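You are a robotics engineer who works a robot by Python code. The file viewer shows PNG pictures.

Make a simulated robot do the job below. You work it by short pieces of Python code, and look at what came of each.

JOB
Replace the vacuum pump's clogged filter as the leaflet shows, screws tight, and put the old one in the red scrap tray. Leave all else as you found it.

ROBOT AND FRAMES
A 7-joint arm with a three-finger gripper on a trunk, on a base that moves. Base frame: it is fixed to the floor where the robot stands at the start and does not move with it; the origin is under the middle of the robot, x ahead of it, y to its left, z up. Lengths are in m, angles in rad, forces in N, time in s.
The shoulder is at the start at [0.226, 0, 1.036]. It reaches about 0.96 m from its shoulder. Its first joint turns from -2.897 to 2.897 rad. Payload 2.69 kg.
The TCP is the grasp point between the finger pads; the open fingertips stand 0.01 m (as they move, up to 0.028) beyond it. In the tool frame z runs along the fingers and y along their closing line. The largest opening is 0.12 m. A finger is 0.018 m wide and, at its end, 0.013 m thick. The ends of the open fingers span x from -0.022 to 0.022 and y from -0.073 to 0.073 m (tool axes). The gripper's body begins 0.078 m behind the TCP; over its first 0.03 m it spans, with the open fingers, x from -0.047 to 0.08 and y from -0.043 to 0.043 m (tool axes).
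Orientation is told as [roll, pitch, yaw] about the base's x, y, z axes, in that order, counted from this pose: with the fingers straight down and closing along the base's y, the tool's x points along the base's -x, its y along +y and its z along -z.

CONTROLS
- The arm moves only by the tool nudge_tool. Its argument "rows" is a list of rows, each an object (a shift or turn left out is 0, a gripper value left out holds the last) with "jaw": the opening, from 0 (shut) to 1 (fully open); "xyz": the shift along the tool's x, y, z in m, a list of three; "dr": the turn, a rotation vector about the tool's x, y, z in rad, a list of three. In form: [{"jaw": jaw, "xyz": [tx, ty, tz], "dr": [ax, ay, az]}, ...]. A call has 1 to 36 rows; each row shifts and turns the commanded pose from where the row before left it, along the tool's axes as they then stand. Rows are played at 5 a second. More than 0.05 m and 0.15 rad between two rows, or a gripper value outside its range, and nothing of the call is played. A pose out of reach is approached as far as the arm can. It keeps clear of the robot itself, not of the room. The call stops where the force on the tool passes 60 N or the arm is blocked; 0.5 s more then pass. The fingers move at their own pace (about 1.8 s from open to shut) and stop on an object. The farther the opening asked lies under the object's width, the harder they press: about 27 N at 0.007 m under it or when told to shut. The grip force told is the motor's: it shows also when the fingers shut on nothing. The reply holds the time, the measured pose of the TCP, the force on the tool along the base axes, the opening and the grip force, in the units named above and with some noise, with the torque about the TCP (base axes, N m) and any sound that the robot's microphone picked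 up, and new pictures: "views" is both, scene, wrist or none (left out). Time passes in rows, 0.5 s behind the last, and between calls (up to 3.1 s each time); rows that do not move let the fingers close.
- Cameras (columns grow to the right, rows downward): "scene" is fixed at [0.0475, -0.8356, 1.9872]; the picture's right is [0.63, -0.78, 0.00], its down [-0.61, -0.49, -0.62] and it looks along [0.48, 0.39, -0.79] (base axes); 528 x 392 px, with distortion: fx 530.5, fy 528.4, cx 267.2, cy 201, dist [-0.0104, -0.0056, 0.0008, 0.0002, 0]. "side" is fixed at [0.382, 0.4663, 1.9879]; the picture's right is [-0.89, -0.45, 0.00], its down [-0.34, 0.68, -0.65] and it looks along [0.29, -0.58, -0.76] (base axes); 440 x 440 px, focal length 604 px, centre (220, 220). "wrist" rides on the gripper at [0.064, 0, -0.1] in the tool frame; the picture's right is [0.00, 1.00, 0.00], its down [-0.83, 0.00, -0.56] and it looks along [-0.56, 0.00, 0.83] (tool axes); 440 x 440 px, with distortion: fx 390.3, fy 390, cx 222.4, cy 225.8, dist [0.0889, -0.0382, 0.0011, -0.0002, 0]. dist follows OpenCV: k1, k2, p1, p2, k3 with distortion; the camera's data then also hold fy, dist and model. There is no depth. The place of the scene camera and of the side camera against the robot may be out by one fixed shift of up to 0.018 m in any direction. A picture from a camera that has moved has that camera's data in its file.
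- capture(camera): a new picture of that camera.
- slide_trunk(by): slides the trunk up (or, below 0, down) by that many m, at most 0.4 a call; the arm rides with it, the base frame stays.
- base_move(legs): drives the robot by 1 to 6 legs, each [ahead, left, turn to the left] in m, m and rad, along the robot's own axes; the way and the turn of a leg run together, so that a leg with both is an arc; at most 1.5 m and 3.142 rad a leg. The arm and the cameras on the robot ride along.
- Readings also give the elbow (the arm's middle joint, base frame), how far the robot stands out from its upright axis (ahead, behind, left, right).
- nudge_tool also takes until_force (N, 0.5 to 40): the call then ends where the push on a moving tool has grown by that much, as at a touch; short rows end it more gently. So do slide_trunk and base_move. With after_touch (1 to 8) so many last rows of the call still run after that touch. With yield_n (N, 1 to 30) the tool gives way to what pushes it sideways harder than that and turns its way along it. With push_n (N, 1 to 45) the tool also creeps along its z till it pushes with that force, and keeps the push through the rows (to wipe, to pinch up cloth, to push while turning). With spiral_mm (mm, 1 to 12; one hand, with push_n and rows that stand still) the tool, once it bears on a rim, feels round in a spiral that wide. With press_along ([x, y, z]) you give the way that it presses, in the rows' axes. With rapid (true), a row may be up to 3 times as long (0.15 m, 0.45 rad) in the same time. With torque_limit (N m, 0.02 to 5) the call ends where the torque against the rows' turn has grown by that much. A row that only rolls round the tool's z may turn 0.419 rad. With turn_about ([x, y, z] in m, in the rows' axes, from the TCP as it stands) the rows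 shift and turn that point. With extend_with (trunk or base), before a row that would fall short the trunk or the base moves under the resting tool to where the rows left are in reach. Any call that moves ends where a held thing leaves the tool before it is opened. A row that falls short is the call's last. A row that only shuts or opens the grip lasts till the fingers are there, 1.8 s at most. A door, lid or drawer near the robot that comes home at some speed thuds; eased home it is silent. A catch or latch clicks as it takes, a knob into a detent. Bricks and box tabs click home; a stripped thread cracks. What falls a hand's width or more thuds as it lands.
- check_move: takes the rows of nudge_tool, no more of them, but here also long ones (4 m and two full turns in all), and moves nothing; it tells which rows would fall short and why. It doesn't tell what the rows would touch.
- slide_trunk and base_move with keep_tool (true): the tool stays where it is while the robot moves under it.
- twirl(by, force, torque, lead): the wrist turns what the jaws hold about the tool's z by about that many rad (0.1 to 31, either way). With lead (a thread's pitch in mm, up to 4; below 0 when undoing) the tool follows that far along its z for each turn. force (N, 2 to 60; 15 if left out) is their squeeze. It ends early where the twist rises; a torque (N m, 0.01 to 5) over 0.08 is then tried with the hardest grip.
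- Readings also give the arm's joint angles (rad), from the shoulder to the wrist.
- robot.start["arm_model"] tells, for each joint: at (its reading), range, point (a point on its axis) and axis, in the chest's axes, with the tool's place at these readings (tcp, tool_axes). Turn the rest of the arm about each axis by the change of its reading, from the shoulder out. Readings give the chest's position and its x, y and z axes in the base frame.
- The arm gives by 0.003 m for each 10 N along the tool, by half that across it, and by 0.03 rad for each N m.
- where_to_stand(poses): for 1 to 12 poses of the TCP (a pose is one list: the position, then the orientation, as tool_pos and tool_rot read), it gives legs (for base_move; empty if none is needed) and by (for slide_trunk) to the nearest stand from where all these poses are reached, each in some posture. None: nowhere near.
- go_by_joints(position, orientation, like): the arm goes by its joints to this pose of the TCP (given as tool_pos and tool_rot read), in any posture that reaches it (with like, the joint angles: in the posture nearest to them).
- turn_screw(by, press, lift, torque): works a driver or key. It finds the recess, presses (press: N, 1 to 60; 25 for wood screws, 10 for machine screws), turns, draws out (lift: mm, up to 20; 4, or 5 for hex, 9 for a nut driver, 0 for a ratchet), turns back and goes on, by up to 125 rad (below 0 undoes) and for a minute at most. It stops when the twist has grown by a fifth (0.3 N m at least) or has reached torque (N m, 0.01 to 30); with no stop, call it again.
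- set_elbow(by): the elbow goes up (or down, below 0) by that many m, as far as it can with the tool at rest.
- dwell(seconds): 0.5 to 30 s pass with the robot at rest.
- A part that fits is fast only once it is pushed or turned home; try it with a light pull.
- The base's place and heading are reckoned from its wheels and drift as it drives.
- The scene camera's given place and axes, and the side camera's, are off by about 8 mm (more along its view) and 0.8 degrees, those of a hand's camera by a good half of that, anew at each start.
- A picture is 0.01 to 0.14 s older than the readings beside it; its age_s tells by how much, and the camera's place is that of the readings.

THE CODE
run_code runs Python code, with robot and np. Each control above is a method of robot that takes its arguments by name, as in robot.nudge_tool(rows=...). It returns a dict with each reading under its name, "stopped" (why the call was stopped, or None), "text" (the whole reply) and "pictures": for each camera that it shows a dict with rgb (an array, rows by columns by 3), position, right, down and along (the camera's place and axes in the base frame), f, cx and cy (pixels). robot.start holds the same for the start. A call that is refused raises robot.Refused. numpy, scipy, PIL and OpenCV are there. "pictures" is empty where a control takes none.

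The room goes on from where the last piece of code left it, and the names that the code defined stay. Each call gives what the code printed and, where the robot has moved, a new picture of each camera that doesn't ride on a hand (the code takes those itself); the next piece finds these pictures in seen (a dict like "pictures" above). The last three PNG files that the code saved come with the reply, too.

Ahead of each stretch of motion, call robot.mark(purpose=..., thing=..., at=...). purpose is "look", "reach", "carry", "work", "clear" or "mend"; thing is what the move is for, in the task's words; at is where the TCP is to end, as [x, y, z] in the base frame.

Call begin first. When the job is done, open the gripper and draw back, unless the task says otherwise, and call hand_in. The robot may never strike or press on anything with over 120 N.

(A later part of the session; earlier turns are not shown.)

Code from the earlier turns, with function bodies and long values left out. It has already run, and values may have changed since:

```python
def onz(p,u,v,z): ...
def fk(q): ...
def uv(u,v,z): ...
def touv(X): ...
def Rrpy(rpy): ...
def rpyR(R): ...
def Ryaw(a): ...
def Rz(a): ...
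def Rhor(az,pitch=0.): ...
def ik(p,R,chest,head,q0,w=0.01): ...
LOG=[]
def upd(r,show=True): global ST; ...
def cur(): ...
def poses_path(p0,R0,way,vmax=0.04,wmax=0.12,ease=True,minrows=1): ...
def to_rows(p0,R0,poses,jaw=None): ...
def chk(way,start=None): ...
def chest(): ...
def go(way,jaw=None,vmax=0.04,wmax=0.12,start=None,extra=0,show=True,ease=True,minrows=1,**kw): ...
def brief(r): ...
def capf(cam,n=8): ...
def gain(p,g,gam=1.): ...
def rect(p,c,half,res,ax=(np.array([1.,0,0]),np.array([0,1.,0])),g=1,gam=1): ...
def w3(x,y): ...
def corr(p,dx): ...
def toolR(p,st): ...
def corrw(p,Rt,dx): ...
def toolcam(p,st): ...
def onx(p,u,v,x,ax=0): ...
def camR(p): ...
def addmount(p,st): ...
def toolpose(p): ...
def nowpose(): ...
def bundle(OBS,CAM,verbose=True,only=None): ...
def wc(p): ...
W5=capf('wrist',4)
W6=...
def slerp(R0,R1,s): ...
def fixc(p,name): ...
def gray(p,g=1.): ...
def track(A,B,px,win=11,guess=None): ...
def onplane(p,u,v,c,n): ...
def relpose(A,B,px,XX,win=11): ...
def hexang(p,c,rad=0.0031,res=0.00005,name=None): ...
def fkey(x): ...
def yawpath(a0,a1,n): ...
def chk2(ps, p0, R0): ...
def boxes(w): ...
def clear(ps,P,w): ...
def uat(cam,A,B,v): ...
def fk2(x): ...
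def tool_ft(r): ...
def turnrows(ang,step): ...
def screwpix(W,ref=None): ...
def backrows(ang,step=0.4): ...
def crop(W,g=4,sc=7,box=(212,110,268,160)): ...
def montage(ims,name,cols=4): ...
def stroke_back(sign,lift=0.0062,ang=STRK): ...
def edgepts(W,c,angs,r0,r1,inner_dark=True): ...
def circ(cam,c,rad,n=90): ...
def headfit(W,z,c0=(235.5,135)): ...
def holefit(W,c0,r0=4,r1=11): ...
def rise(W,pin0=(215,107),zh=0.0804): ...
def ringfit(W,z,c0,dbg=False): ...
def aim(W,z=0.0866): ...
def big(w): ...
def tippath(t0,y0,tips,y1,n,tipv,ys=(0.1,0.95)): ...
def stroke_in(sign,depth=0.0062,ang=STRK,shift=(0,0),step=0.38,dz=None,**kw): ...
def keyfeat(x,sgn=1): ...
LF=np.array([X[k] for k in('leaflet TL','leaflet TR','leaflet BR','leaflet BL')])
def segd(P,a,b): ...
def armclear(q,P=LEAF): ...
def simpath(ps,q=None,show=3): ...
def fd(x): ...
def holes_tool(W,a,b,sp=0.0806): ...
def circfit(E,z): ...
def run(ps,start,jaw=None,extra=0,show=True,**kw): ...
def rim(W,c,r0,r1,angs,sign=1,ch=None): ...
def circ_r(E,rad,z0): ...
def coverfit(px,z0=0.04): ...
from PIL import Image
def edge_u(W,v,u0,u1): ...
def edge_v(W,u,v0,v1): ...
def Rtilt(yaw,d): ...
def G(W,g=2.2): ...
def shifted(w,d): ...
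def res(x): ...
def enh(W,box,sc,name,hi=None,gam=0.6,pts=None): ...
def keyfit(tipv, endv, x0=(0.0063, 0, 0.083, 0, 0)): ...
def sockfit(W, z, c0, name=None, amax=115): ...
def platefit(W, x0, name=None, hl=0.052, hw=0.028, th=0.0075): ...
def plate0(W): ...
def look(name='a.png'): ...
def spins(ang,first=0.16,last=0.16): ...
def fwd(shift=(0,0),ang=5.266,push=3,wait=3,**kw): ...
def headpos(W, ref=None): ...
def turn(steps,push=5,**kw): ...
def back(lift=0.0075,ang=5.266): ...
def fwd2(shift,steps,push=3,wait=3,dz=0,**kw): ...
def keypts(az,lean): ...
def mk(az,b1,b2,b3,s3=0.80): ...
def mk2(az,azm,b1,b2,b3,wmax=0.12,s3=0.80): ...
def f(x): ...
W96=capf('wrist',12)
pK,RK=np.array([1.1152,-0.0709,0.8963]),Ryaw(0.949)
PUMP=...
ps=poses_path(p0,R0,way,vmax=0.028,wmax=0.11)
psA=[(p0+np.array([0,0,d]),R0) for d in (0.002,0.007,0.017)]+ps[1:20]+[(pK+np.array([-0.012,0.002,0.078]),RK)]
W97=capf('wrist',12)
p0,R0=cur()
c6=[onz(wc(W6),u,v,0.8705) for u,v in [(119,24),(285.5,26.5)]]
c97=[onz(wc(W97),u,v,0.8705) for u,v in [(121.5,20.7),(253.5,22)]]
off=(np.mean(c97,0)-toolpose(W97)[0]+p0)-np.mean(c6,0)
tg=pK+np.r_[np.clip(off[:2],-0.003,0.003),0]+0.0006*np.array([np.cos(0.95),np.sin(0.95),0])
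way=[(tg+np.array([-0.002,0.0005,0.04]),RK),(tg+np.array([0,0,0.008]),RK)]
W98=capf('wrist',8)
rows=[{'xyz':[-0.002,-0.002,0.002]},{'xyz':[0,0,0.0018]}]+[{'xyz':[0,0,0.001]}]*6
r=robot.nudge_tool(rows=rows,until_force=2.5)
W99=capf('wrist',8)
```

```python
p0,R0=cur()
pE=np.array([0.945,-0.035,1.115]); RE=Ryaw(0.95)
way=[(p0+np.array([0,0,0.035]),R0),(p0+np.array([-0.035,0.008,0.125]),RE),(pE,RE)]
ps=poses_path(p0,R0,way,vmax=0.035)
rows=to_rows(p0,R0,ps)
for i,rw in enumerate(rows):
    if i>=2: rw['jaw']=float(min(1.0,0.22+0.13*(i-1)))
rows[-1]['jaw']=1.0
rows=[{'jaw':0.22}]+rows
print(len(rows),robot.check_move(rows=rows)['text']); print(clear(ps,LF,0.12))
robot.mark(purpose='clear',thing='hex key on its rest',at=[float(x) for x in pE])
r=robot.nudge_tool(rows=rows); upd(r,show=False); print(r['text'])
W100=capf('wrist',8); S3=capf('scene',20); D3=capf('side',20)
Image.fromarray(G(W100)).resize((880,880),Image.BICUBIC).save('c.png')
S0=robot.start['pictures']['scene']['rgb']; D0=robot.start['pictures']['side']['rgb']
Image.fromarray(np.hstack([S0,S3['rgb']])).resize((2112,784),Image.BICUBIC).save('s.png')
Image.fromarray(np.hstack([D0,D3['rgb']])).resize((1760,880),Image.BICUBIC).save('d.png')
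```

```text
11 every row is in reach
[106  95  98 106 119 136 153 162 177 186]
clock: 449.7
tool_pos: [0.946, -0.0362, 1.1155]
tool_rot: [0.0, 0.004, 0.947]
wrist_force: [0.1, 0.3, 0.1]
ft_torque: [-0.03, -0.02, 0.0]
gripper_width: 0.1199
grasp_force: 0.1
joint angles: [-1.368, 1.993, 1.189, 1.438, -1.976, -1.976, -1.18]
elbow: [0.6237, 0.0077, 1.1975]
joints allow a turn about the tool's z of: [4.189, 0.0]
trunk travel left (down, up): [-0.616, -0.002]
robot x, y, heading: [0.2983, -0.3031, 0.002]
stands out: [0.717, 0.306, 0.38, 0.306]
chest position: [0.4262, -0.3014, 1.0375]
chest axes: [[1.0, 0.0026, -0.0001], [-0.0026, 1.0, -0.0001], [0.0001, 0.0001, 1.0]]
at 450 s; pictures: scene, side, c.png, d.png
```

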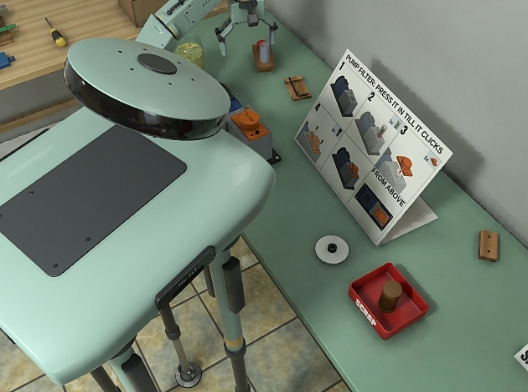

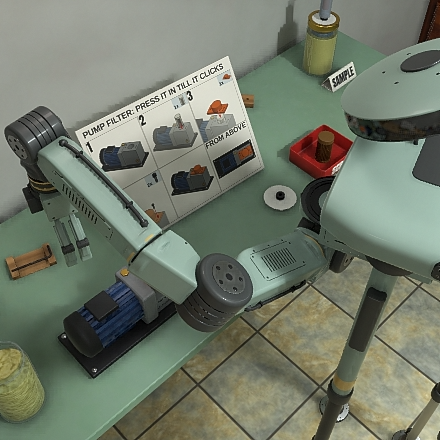

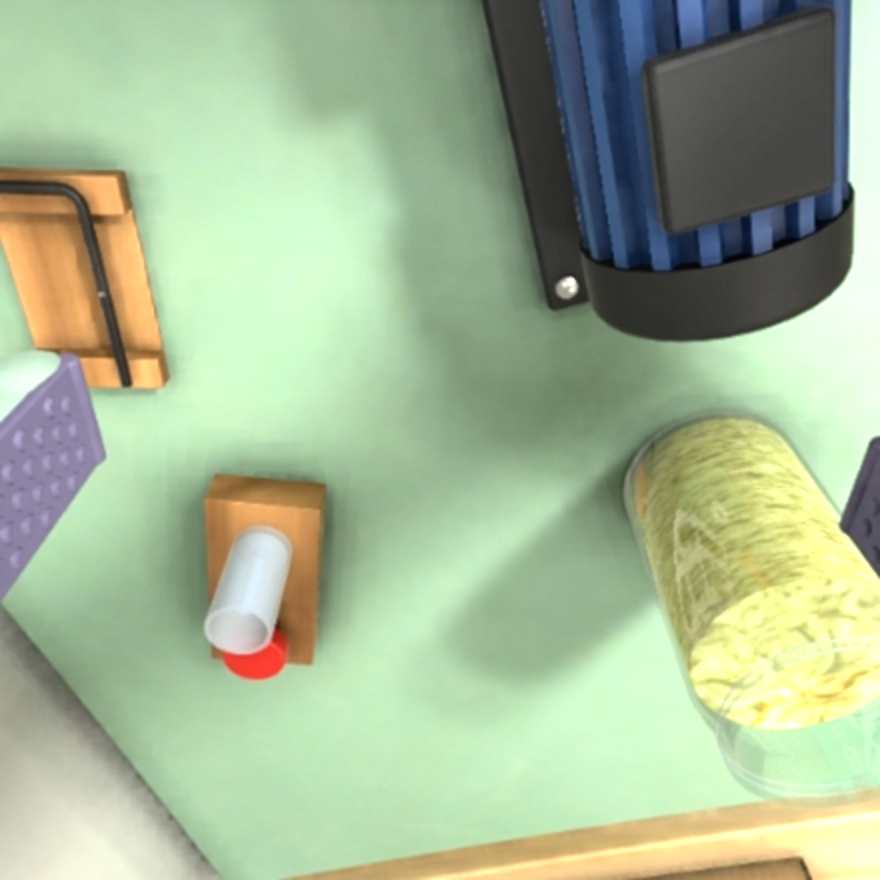

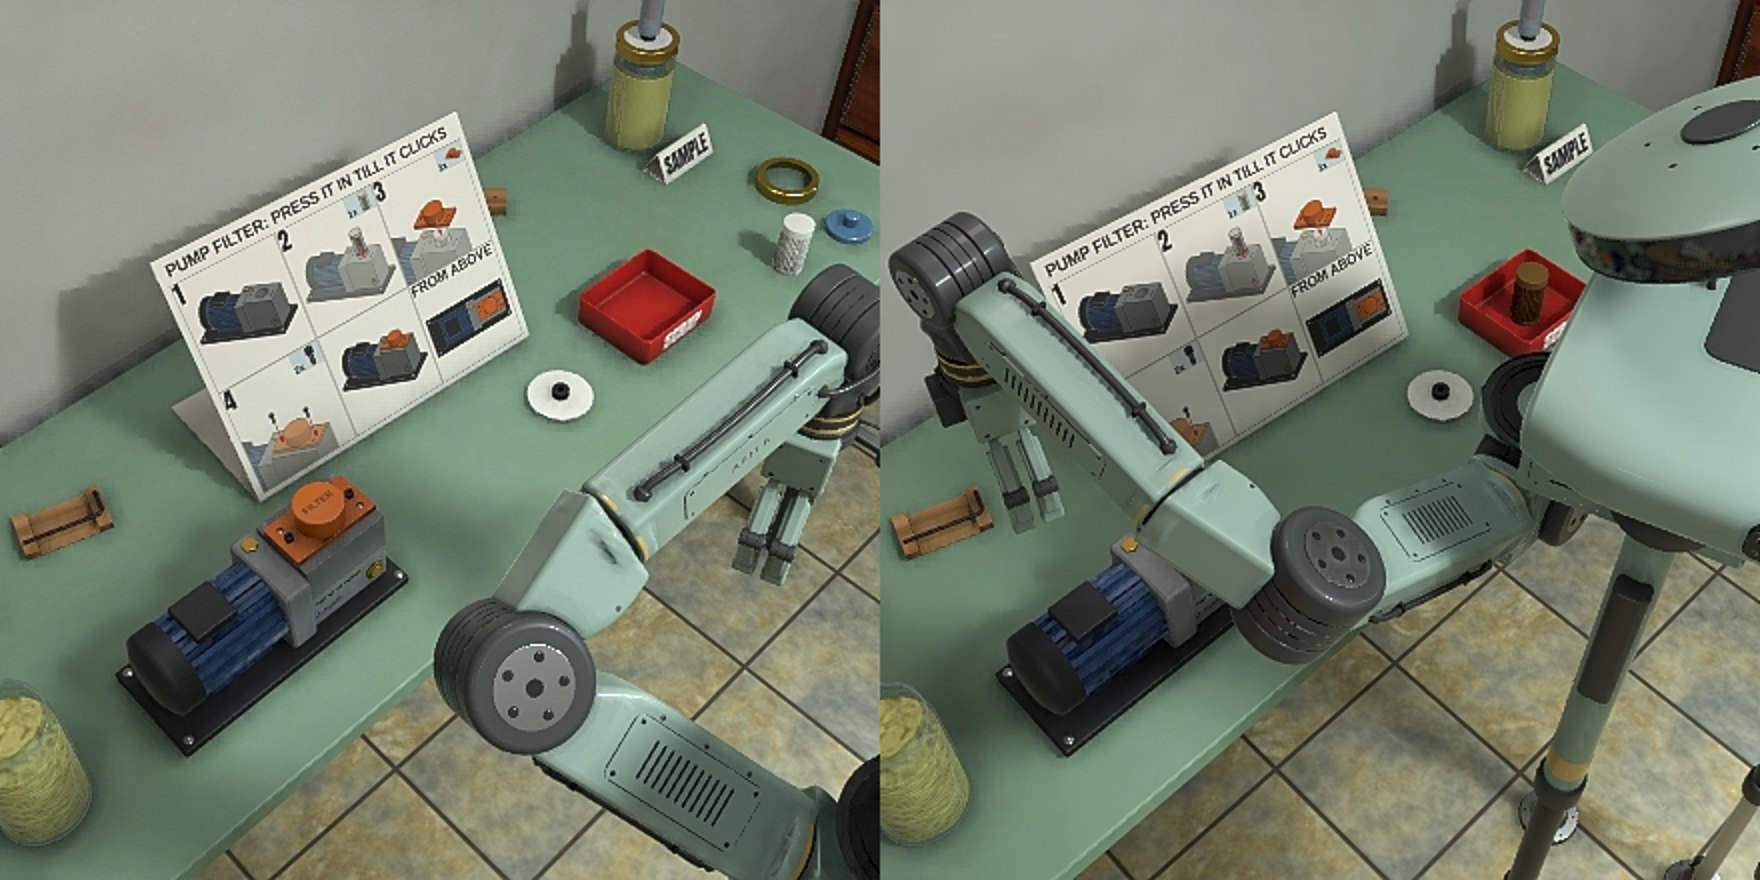

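```python
def zc(a,box,s): return np.array(Image.fromarray(a[box[1]:box[3],box[0]:box[2]]).resize(((box[2]-box[0])*s,(box[3]-box[1])*s),Image.BICUBIC))
Image.fromarray(np.hstack([zc(S0,(220,60,320,170),8),zc(S3['rgb'],(220,60,320,170),8)])).save('a.png')
Image.fromarray(np.hstack([zc(S0,(300,200,528,392),4),zc(S3['rgb'],(300,200,528,392),4)])).save('b.png')
Image.fromarray(zc(G(W96,3),(360,220,440,320),8)).save('c.png')
print([ (l['clock'],x) for l in LOG for x in l.get('text','').split('\n') if any(k in x.lower() for k in ('sound','heard','crack','thud','snap','click'))])
```

```text
[(228.1, 'heard: pop'), (253.7, 'heard: snap')]
at 450 s; pictures: a.png, b.png, c.png
```

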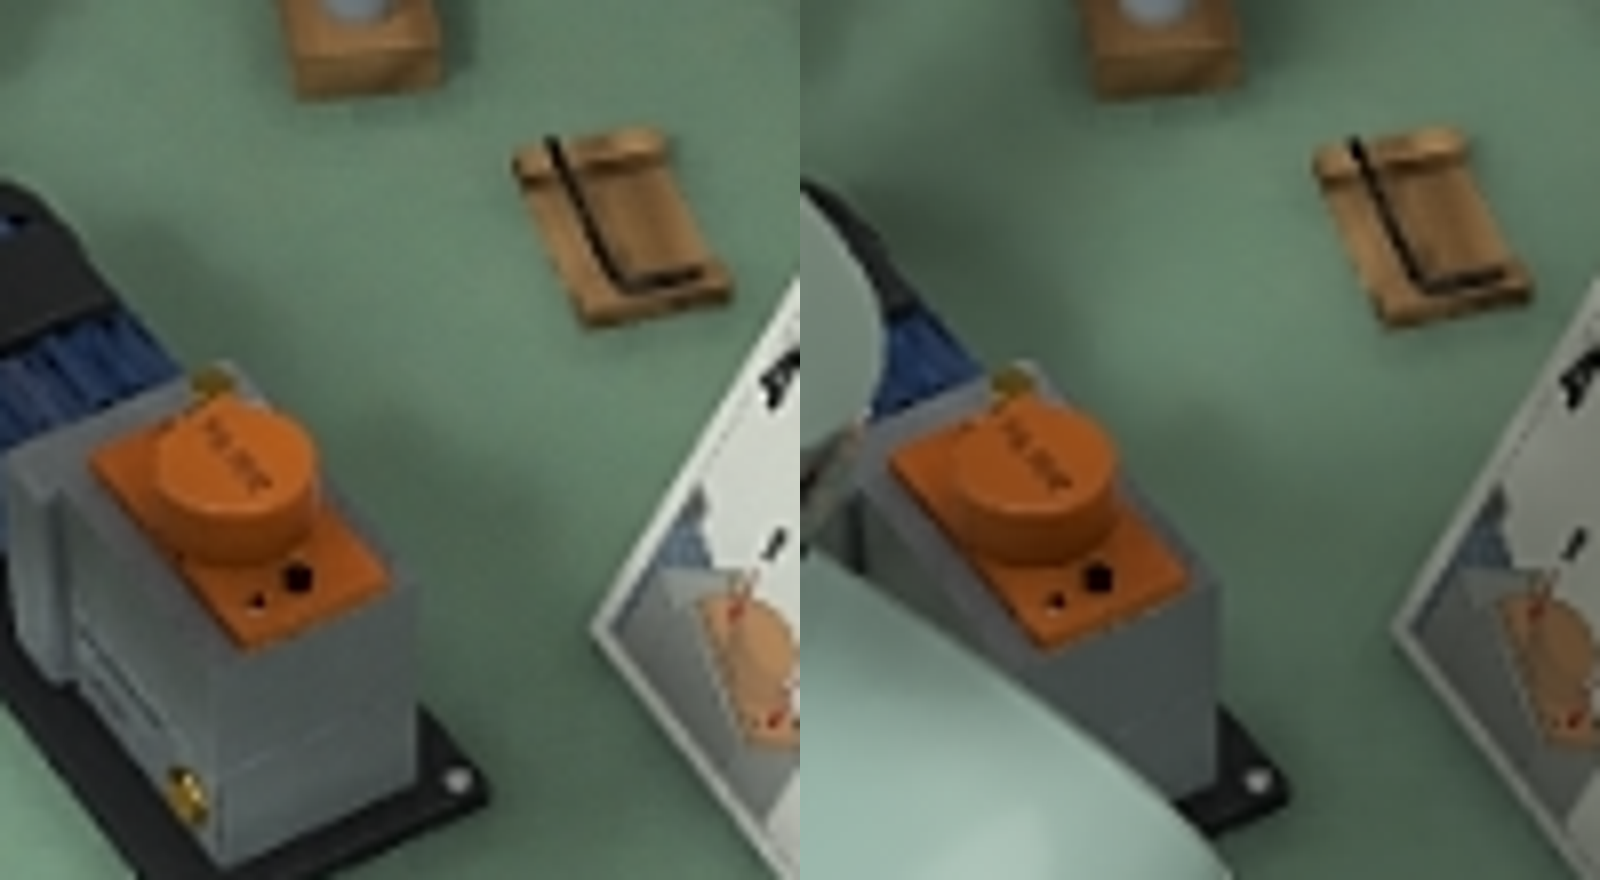

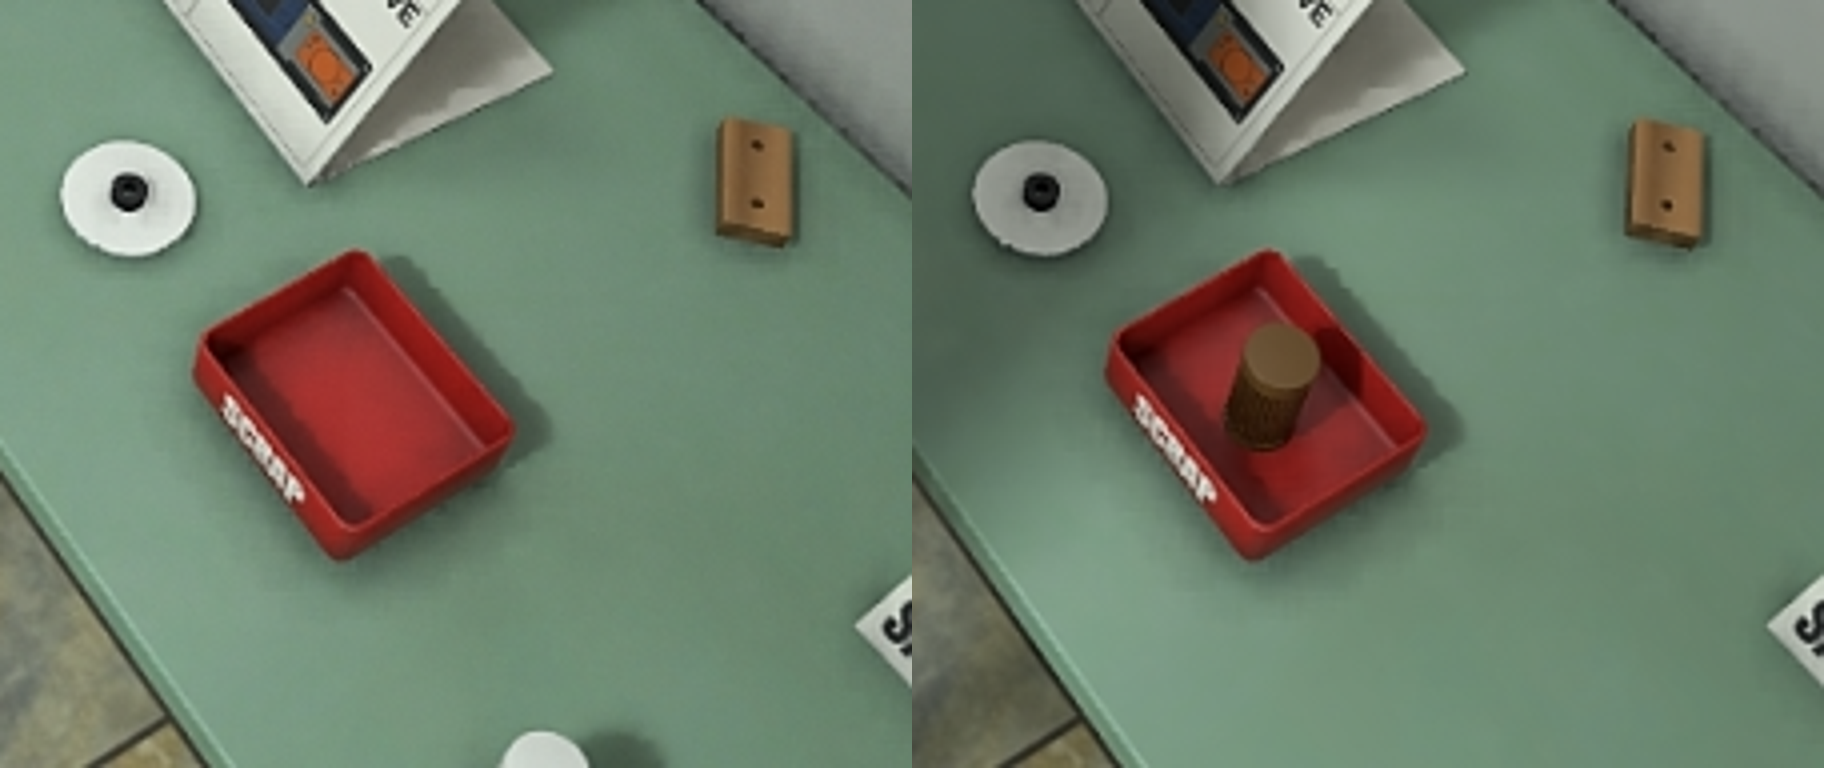

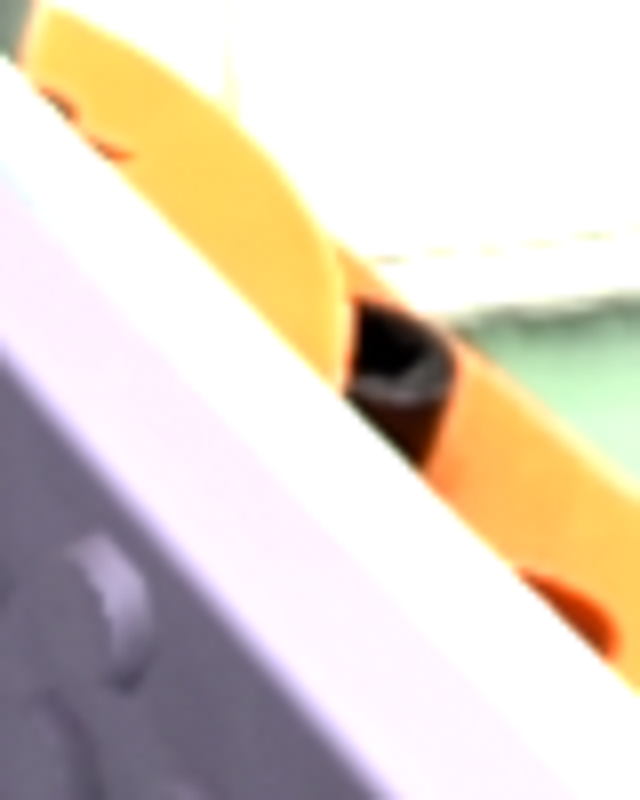

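Request:
hand_in()

```text
Handed in.
```

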